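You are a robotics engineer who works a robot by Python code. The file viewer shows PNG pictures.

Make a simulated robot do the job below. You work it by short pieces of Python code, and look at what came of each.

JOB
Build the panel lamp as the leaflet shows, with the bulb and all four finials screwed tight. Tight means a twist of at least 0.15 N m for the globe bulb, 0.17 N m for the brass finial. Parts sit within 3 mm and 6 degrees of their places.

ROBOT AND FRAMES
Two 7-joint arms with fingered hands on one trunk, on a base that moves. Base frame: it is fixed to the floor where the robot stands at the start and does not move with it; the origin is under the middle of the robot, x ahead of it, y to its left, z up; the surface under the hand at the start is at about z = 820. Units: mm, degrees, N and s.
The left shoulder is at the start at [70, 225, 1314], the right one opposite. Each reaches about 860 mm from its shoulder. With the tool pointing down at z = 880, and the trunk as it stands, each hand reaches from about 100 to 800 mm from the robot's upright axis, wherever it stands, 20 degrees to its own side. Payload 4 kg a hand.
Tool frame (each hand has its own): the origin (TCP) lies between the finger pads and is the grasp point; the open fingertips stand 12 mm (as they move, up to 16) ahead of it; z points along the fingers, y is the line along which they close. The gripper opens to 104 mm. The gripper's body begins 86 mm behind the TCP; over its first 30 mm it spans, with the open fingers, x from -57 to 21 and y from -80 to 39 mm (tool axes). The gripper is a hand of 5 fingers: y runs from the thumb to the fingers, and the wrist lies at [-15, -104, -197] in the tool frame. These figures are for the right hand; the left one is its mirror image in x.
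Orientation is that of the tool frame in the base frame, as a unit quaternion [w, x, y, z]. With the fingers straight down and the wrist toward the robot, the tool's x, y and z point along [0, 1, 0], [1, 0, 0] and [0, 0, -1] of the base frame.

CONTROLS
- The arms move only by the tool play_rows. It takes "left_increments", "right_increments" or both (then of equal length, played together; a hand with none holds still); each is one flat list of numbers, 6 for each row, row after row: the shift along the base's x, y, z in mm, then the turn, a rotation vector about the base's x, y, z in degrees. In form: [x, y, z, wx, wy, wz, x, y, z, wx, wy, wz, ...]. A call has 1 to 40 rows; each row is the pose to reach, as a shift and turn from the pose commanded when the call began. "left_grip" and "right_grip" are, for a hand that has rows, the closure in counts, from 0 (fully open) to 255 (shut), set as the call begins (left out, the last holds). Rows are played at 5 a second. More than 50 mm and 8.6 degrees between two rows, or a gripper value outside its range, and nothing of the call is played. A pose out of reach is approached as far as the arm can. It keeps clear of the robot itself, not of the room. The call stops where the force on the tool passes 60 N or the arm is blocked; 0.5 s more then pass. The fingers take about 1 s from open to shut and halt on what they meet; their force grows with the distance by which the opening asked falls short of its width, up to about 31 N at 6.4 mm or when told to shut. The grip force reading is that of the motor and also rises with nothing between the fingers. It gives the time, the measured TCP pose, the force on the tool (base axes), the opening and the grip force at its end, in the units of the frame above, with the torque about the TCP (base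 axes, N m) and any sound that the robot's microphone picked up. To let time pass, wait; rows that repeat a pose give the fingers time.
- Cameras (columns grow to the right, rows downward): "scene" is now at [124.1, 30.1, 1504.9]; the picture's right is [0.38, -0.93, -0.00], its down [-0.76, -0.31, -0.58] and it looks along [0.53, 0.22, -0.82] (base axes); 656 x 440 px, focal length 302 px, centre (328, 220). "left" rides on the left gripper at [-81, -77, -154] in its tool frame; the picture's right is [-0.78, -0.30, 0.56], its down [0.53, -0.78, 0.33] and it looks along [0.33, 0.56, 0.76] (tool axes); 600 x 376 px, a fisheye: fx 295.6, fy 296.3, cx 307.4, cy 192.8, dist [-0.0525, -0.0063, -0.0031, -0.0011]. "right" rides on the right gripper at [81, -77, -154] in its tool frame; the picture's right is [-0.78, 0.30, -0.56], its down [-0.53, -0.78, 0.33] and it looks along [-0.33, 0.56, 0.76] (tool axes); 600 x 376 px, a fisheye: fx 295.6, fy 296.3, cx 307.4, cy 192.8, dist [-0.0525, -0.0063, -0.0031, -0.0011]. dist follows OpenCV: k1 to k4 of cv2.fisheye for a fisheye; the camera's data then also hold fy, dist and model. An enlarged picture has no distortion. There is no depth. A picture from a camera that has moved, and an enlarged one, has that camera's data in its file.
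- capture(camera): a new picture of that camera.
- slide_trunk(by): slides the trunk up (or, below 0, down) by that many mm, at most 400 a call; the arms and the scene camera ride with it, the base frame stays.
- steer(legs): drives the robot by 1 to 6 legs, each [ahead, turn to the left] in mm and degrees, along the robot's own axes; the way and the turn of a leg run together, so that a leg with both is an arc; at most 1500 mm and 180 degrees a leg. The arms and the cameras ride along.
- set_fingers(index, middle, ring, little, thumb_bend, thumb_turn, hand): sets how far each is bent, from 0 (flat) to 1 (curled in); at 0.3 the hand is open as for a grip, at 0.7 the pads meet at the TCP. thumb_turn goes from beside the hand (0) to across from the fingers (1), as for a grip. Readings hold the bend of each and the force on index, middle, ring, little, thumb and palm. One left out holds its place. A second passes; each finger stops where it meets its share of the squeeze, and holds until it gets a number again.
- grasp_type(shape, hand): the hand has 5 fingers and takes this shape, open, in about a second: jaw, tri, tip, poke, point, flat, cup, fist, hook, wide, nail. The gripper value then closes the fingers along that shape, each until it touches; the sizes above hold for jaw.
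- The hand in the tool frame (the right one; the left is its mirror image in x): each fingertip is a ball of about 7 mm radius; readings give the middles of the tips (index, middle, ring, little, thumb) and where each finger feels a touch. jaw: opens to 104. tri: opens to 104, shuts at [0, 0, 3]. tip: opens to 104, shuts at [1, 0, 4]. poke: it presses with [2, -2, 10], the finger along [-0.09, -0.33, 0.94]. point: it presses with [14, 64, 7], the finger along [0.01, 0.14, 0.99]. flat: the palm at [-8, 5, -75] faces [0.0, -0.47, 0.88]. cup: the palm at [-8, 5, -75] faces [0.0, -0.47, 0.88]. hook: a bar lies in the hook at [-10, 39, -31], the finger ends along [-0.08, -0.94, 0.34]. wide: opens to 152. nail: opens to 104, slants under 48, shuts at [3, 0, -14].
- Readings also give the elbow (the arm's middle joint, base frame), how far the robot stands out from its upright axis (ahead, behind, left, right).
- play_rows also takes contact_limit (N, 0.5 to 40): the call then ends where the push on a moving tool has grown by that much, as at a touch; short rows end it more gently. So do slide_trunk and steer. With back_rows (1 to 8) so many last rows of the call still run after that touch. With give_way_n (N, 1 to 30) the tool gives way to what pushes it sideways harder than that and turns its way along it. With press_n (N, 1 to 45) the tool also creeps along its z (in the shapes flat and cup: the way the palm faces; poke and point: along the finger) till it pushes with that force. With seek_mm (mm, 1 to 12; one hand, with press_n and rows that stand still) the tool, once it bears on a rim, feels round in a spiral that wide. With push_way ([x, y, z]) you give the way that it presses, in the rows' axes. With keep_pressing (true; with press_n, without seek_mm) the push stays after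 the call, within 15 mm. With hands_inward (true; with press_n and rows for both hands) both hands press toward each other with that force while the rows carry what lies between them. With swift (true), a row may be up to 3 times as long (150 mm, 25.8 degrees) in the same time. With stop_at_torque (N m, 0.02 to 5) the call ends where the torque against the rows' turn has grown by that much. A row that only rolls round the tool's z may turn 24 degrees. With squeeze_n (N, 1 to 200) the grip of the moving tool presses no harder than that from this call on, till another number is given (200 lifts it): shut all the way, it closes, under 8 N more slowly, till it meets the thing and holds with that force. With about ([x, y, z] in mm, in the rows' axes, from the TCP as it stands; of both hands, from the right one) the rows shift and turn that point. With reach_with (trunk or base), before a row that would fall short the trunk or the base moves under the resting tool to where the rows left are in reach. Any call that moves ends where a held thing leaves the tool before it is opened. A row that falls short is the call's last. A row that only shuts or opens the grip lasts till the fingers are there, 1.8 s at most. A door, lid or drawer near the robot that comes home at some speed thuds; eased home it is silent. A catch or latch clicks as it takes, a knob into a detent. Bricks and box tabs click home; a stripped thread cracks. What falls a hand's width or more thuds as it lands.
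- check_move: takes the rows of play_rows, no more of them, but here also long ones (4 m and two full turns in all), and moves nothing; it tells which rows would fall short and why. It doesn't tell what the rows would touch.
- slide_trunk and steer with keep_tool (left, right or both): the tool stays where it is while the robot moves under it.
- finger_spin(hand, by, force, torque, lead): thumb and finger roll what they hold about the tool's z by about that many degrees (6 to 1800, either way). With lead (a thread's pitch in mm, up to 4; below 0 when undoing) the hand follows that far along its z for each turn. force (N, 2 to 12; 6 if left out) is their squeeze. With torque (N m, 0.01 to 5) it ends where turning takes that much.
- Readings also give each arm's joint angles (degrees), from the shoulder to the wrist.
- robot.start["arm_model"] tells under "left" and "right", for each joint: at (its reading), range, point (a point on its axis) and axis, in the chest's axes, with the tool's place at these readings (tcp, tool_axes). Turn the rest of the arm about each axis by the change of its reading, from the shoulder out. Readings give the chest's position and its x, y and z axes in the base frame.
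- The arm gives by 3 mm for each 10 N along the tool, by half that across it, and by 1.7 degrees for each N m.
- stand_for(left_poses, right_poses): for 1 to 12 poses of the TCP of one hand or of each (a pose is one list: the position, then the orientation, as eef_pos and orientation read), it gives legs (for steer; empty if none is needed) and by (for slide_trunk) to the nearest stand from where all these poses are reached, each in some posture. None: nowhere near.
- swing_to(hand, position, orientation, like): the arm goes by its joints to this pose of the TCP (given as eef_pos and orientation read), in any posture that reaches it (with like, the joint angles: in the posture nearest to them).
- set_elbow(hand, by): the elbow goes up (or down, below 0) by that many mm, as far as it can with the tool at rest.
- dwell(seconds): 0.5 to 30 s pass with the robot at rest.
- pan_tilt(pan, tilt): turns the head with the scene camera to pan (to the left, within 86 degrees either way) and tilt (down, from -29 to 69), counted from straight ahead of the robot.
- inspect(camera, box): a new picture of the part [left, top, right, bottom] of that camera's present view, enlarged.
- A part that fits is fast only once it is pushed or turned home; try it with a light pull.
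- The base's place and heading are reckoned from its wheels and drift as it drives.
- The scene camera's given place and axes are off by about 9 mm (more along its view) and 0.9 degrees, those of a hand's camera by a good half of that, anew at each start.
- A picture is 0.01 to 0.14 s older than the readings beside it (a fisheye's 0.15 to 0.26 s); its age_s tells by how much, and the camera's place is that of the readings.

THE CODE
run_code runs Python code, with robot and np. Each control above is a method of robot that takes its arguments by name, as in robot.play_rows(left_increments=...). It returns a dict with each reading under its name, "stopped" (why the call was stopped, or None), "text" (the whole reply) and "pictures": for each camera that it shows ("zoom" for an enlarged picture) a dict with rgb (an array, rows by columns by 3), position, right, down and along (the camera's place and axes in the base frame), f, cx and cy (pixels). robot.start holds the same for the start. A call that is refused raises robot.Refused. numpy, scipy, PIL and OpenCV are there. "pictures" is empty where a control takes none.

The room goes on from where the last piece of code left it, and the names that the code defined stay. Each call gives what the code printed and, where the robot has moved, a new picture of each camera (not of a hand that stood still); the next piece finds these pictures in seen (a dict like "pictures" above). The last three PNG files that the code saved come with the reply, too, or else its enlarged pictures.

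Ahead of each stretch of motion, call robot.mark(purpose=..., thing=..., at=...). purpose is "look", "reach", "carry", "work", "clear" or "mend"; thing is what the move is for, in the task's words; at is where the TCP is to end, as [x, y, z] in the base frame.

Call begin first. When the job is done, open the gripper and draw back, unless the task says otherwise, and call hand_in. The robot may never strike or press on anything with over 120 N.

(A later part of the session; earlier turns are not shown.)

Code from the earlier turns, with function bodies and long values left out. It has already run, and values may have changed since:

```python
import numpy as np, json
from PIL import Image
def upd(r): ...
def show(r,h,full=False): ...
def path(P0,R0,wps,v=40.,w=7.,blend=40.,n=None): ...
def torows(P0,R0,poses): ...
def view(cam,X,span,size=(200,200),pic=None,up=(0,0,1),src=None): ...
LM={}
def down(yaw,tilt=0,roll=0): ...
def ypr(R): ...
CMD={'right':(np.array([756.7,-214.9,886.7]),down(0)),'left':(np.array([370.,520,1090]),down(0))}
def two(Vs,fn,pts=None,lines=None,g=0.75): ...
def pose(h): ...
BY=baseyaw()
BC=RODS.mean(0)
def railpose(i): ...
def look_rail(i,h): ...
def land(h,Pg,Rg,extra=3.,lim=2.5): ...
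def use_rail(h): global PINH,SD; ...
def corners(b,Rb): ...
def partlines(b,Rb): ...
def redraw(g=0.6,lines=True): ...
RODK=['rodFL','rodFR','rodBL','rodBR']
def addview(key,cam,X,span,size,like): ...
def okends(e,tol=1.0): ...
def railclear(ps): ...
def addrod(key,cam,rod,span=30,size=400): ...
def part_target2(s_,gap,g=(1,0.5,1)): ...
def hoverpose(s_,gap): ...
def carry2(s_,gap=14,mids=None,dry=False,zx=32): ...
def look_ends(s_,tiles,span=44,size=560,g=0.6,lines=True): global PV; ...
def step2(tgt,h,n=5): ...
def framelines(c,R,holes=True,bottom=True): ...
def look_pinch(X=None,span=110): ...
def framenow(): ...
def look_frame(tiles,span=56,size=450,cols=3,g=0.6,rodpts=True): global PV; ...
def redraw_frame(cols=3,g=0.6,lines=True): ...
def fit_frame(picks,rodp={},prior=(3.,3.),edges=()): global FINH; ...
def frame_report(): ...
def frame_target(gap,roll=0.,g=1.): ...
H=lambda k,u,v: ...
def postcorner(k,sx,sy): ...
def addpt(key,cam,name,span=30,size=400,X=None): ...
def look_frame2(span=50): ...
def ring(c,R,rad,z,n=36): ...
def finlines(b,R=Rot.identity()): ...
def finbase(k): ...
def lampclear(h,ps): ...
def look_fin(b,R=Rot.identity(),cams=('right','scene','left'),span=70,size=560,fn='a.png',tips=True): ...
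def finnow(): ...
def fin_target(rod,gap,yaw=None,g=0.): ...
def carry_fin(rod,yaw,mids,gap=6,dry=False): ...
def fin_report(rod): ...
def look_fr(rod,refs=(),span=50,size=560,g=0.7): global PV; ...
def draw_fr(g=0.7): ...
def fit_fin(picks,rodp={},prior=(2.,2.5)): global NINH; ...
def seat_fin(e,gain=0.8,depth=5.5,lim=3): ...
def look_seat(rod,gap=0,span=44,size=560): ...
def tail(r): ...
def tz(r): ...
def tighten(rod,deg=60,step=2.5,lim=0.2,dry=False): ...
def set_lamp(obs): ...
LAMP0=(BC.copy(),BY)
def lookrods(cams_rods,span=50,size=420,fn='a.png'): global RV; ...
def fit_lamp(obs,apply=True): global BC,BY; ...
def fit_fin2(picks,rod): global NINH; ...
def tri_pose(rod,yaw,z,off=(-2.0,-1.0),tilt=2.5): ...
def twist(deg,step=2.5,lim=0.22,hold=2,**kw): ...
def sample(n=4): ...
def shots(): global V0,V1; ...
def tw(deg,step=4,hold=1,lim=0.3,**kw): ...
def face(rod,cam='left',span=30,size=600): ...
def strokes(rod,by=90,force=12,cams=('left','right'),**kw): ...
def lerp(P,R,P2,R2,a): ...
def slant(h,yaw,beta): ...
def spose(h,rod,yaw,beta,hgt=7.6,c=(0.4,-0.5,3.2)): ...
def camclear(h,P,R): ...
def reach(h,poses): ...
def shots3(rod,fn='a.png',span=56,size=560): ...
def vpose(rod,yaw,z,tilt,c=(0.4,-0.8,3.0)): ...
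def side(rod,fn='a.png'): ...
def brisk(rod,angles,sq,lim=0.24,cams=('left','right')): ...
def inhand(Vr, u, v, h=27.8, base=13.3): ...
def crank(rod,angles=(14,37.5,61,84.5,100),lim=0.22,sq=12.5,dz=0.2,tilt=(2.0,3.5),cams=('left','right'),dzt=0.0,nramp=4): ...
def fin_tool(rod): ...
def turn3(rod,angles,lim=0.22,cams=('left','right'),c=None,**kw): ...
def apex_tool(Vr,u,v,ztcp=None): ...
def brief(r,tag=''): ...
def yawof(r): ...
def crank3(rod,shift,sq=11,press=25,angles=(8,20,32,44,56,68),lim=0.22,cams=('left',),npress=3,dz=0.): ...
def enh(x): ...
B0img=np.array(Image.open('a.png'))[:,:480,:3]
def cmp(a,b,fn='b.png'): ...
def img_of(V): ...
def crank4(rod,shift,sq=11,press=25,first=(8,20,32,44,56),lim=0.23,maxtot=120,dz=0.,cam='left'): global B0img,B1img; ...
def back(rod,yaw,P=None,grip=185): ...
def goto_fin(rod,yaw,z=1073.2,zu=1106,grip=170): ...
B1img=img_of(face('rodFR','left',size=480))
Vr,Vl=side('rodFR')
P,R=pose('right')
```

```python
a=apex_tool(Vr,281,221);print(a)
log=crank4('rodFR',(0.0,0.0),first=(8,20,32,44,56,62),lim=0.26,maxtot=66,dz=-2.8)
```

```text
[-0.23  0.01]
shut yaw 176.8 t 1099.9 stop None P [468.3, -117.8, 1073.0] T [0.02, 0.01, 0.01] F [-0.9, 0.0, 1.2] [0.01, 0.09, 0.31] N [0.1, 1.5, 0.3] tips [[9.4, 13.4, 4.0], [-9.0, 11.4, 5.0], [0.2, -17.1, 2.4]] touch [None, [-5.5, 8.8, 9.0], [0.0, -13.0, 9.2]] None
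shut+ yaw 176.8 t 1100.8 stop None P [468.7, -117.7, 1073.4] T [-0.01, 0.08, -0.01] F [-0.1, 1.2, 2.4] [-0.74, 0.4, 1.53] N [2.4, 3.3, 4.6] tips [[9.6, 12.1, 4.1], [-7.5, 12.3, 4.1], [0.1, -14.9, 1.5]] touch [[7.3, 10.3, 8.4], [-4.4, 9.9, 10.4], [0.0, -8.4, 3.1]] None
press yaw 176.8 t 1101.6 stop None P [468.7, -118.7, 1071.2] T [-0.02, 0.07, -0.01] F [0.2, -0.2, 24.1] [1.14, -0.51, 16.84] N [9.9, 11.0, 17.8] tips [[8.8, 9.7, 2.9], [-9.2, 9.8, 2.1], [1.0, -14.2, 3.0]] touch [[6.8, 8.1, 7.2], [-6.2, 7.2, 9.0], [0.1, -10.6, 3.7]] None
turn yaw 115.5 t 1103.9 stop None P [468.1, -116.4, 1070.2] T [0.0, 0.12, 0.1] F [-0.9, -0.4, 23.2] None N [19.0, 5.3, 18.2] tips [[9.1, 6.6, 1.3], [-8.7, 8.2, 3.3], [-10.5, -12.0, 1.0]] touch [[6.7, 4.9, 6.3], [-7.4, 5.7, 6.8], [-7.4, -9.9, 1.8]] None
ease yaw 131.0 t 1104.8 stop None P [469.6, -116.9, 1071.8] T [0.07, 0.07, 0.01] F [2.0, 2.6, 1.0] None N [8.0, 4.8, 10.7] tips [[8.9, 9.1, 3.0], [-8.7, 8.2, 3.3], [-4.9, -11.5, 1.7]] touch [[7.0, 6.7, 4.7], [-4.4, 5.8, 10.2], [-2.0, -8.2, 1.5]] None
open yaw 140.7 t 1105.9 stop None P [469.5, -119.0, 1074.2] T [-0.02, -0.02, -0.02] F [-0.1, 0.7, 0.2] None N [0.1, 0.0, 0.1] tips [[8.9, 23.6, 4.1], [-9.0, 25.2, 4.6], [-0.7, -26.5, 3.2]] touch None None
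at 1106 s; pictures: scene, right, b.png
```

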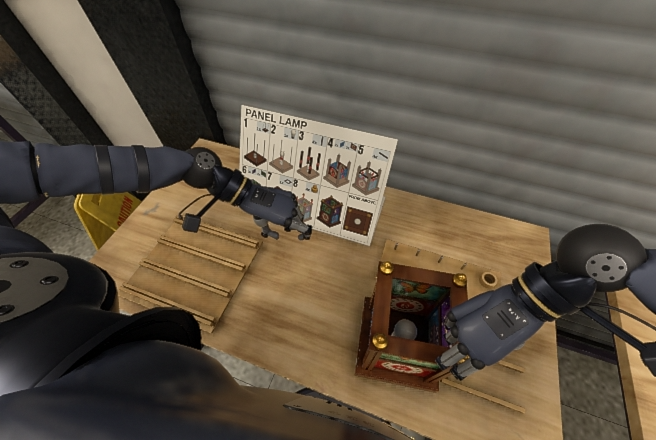

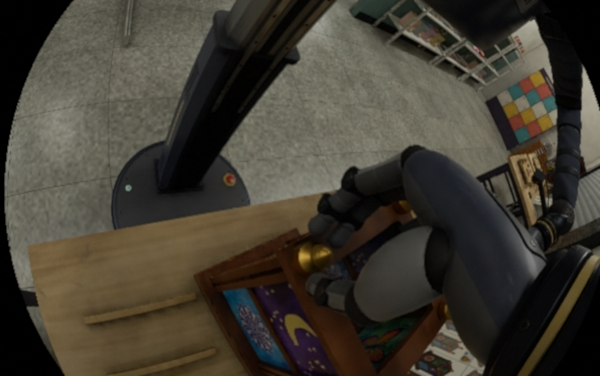

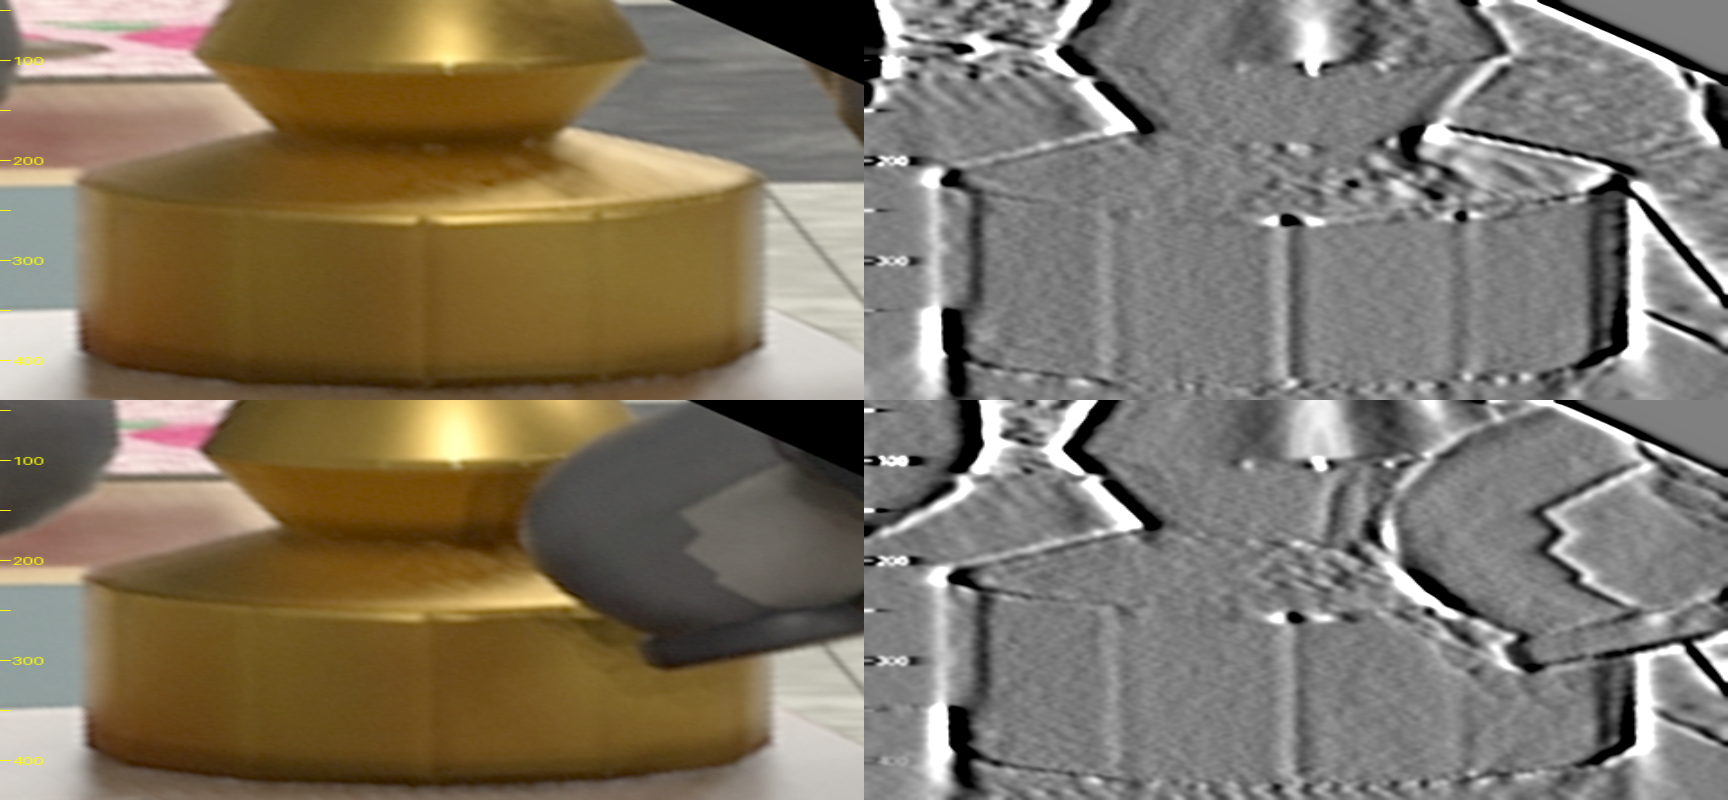

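```python
r=back('rodFR',215,[468.7,-120.5,1072.7],grip=180)
Vr,Vl=side('rodFR');print(pose('right')[0])
```

```text
t 1108.6 stop None P [469.5, -121.1, 1072.3] T [-0.03, 0.02, -0.01] F [0.0, -0.3, 0.7] None N [0.0, 0.1, 0.0] tips [[9.9, 21.9, 3.9], [-8.7, 21.9, 3.7], [-0.6, -23.1, 3.3]] touch None None
[ 468.46 -121.05 1072.12]
at 1109 s; pictures: scene, right, a.png
```

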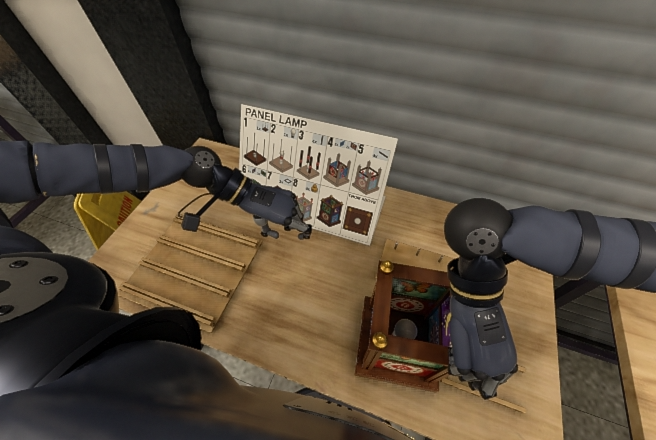

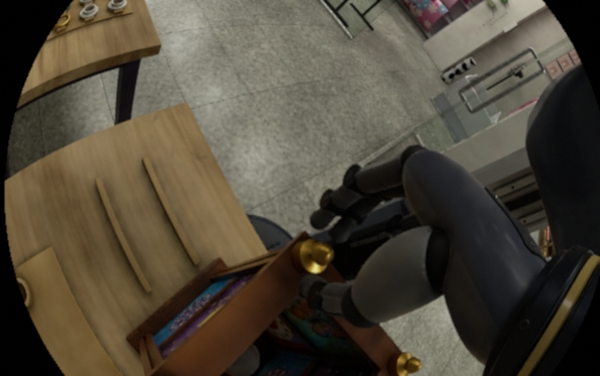

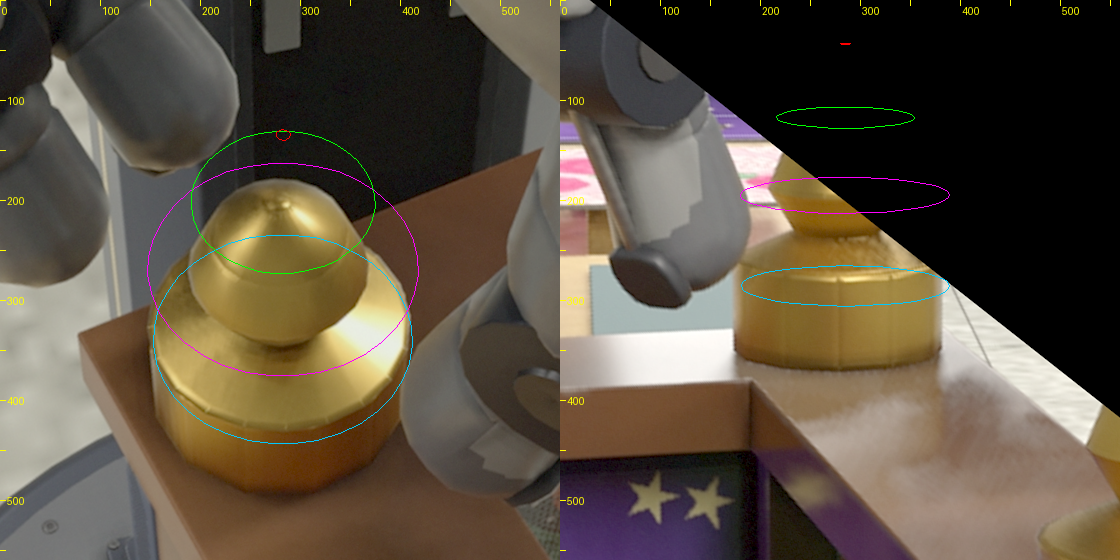

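```python
a=apex_tool(Vr,278,204,1072.7);print(a)
log=crank4('rodFR',(0.7,-0.4),press=27,first=(10,23,36,49,60),lim=0.26,maxtot=66,dz=0.0)
```

```text
[ 0.15 -0.01]
shut yaw 215.1 t 1110.3 stop None P [469.9, -121.3, 1073.4] T [-0.06, 0.06, -0.04] F [-0.9, -1.2, 2.1] [-0.98, -0.43, 1.94] N [4.6, 5.0, 6.4] tips [[9.2, 8.8, 3.6], [-9.1, 12.9, 3.4], [0.1, -13.9, 3.0]] touch [[7.1, 7.8, 6.1], [-5.6, 9.5, 10.8], [0.0, -8.8, 2.0]] None
press yaw 215.1 t 1111.1 stop None P [468.7, -121.2, 1071.2] T [-0.15, 0.13, 0.01] F [-1.7, -1.4, 23.9] [-1.4, -1.82, 16.58] N [14.1, 11.5, 15.8] tips [[9.8, 7.9, 2.7], [-10.2, 11.0, 2.9], [0.1, -13.9, 3.0]] touch [[7.5, 7.0, 8.5], [-5.0, 9.0, 10.0], [0.2, -11.5, 2.5]] None
turn yaw 156.0 t 1113.4 stop None P [466.1, -123.2, 1068.9] T [-0.15, 0.2, 0.24] F [-4.9, -7.2, 26.6] None N [26.9, 10.7, 19.1] tips [[8.5, 3.4, 0.9], [-8.6, 12.1, 3.4], [-11.4, -13.2, -0.1]] touch [[6.3, 3.0, 8.3], [-6.8, 9.3, 7.0], [-7.1, -9.7, 1.2]] None
ease yaw 171.2 t 1114.3 stop None P [469.7, -120.7, 1073.3] T [-0.05, 0.13, 0.05] F [-2.0, 0.1, 0.1] None N [7.9, 6.1, 10.3] tips [[9.3, 7.3, 2.2], [-8.9, 13.6, 4.0], [-6.4, -13.1, 1.8]] touch [[7.1, 6.0, 7.1], [-5.1, 10.1, 10.9], [-4.3, -7.7, 0.5]] None
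open yaw 181.0 t 1115.4 stop None P [469.6, -121.3, 1074.5] T [-0.06, -0.02, 0.0] F [0.4, -0.5, 0.5] None N [0.1, 0.1, 0.0] tips [[9.6, 26.2, 4.1], [-8.6, 25.9, 4.5], [-1.6, -26.0, 2.7]] touch None None
at 1115 s; pictures: scene, right, b.png
```

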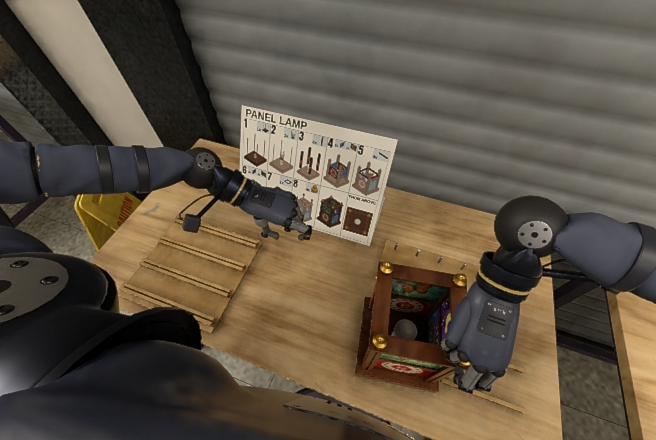

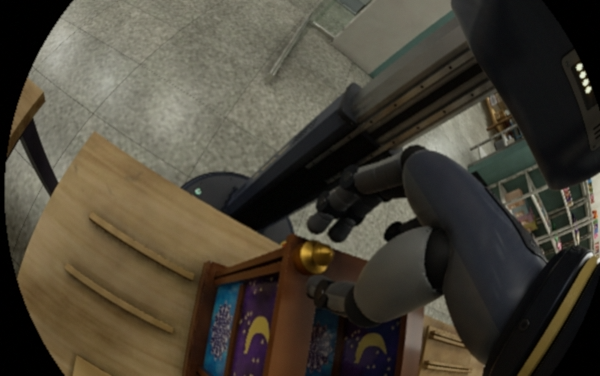

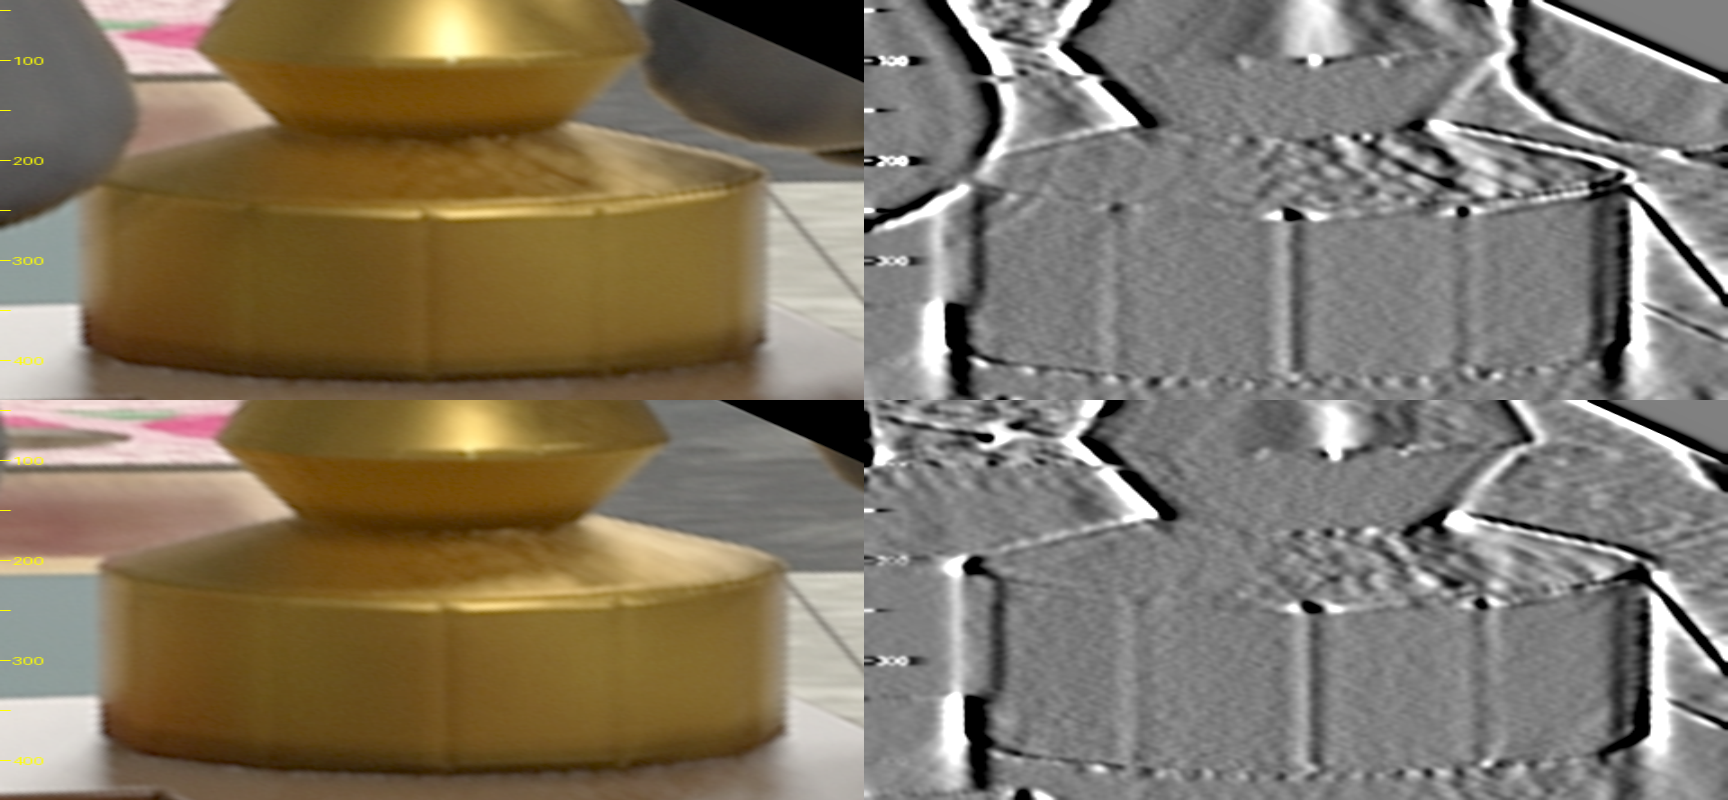

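```python
P0,R0=CMD['right'];Pe=np.array([440.,-300.,1170.])
pr=path(P0,R0,[(P0+[0,0,45],R0),(Pe,down(160,0))],v=30,w=7,blend=14)
PL,RL=CMD['left'];PLe=np.array([510.,290.,1090.])
pl=path(PL,RL,[(PLe,RL)],n=len(pr))
print(np.array([p for p,_ in pr]).round(0).tolist(),PL,pose('left')[0])
a=dict(right_increments=torows(P0,R0,pr),left_increments=torows(PL,RL,pl))
t=robot.check_move(**a)['text'].split('\n')[0];print(t)
if 'every row' in t:
    robot.mark(purpose='clear',thing='panel lamp',at=Pe.tolist())
    r=upd(robot.play_rows(**a,right_grip=0,left_grip=0));CMD['right']=pr[-1];CMD['left']=pl[-1]
    show(r,'right');show(r,'left')
```

```text
[[470.0, -121.0, 1083.0], [470.0, -122.0, 1107.0], [467.0, -137.0, 1124.0], [463.0, -163.0, 1131.0], [458.0, -189.0, 1139.0], [454.0, -216.0, 1146.0], [450.0, -242.0, 1154.0], [445.0, -269.0, 1161.0], [441.0, -292.0, 1168.0], [440.0, -300.0, 1170.0]] [ 575.6   239.19 1020.15] [ 575.34  238.99 1020.34]
every row is in reach
t 1117.9 stopped: None
  eef_pos [441.0, -301.5, 1170.3] | contact_force [-0.3, 0.2, -0.3] | wrist_torque [-0.03, -0.02, 0.01] | opening 97.4 | grasp_force 0.0 | finger forces [0.0, 0.1, 0.1, 0.1, 0.0, 0.0] | joint angles [83.8, 81.4, -83.9, 131.9, 124.7, -101.9, -105.5]
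   ["left joints allow a turn about the tool's z of: [150.0, -40.0]", "right joints allow a turn about the tool's z of: [90.0, -60.0]"]
t 1117.9 stopped: None
  eef_pos [510.5, 290.8, 1090.2] | contact_force [0.5, 0.7, -0.4] | wrist_torque [0.02, 0.01, -0.02] | opening 99.9 | grasp_force 0.1 | finger forces [0.0, 0.0, 0.1, 0.0, 0.1, 0.0] | joint angles [56.8, 97.9, -83.8, 122.7, 138.6, -45.9, -89.1]
   ["left joints allow a turn about the tool's z of: [150.0, -40.0]", "right joints allow a turn about the tool's z of: [90.0, -60.0]"]
at 1118 s; pictures: scene, right, left
```

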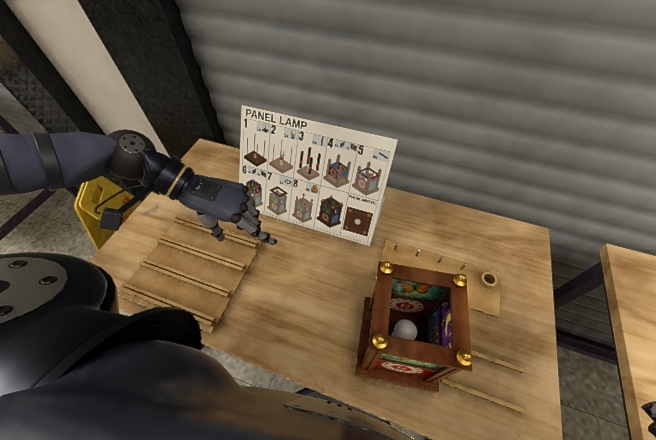

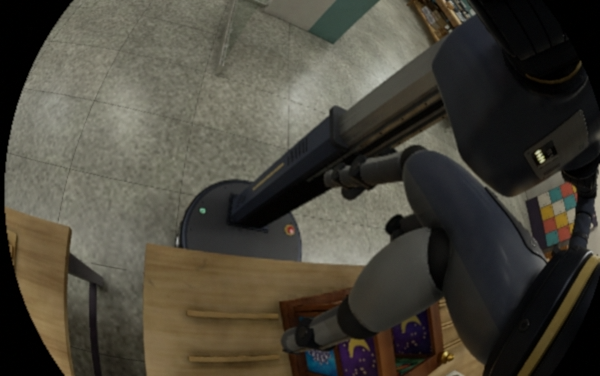

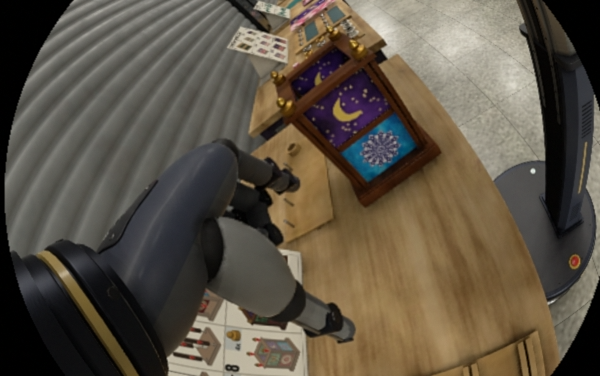

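```python
C=np.r_[BC[:2],950.]
V1=view('left',C,340,(620,620));V2=view('scene',np.r_[BC[:2],980.],330,(620,620));V3=view('right',C,380,(620,620))
two([V1,V2,V3],'a.png',g=0.7)
z=robot.inspect(camera='scene',box=[290,150,390,245])['pictures']['zoom']['rgb'];Image.fromarray(z).save('b.png')
Vs=[view('left',LM[k]+[0,0,2],50,(380,380)) for k in RODK];two(Vs,'c.png',g=0.6)
print(BC,BY,LAMP0)
```

```text
[ 518.46  -43.6  1060.2 ] 12.659207059776216 (array([ 511.02,  -32.12, 1060.19]), np.float64(9.35851828351992))
at 1123 s; pictures: a.png, b.png, c.png
```

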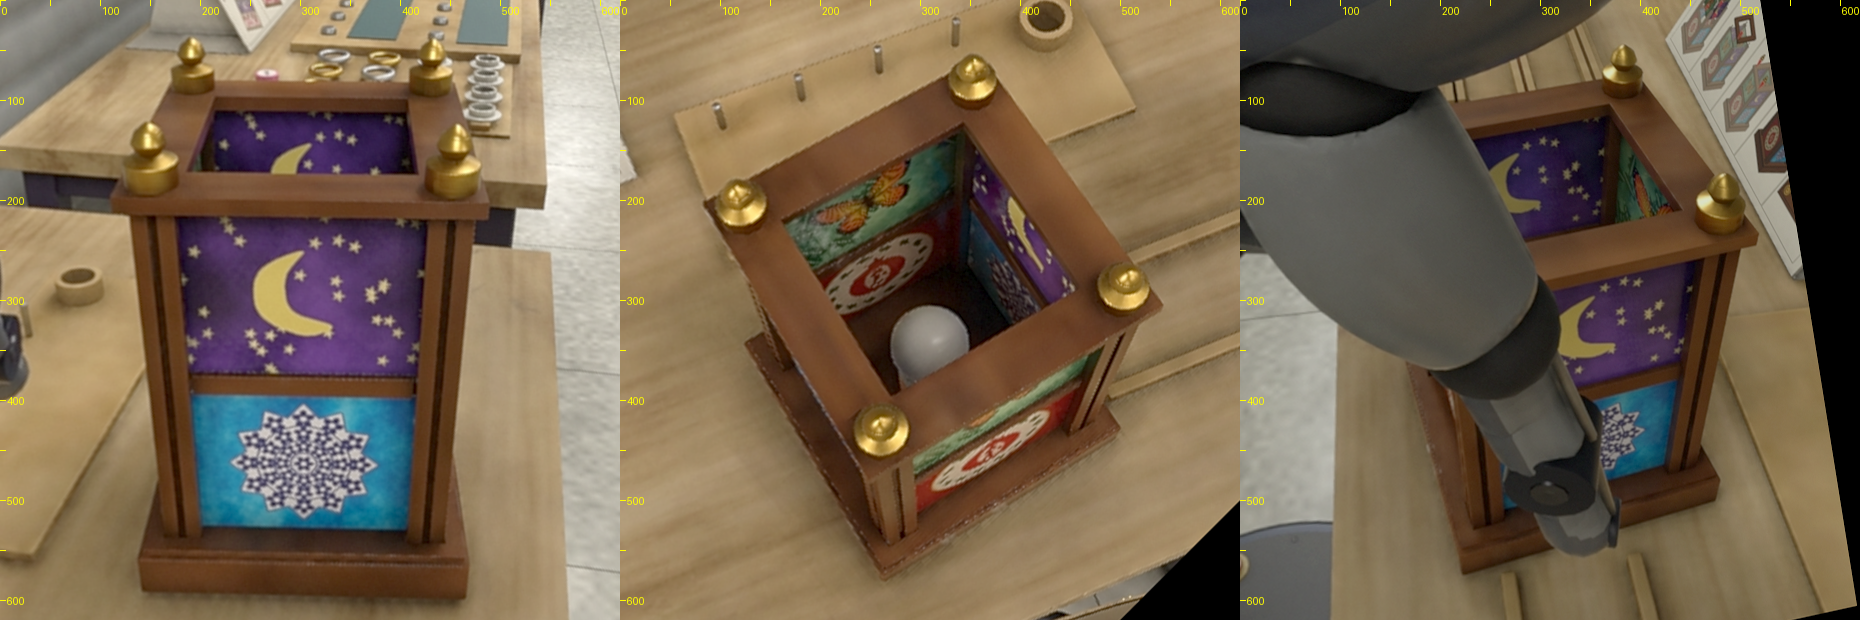

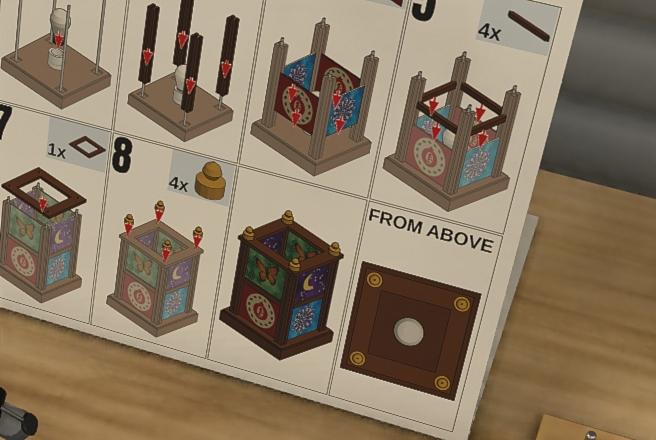

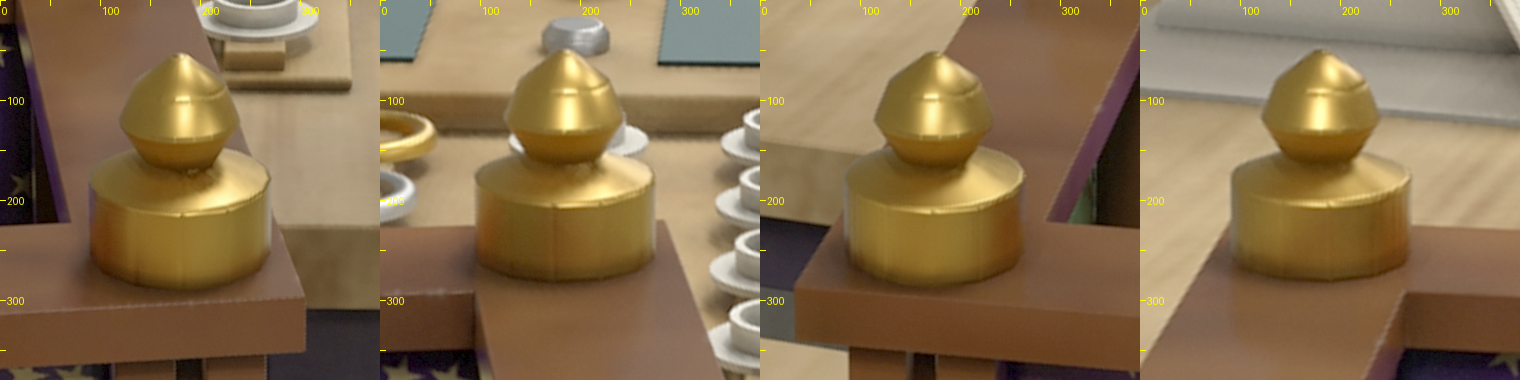

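Request:
hand_in()

```text
Handed in.
```

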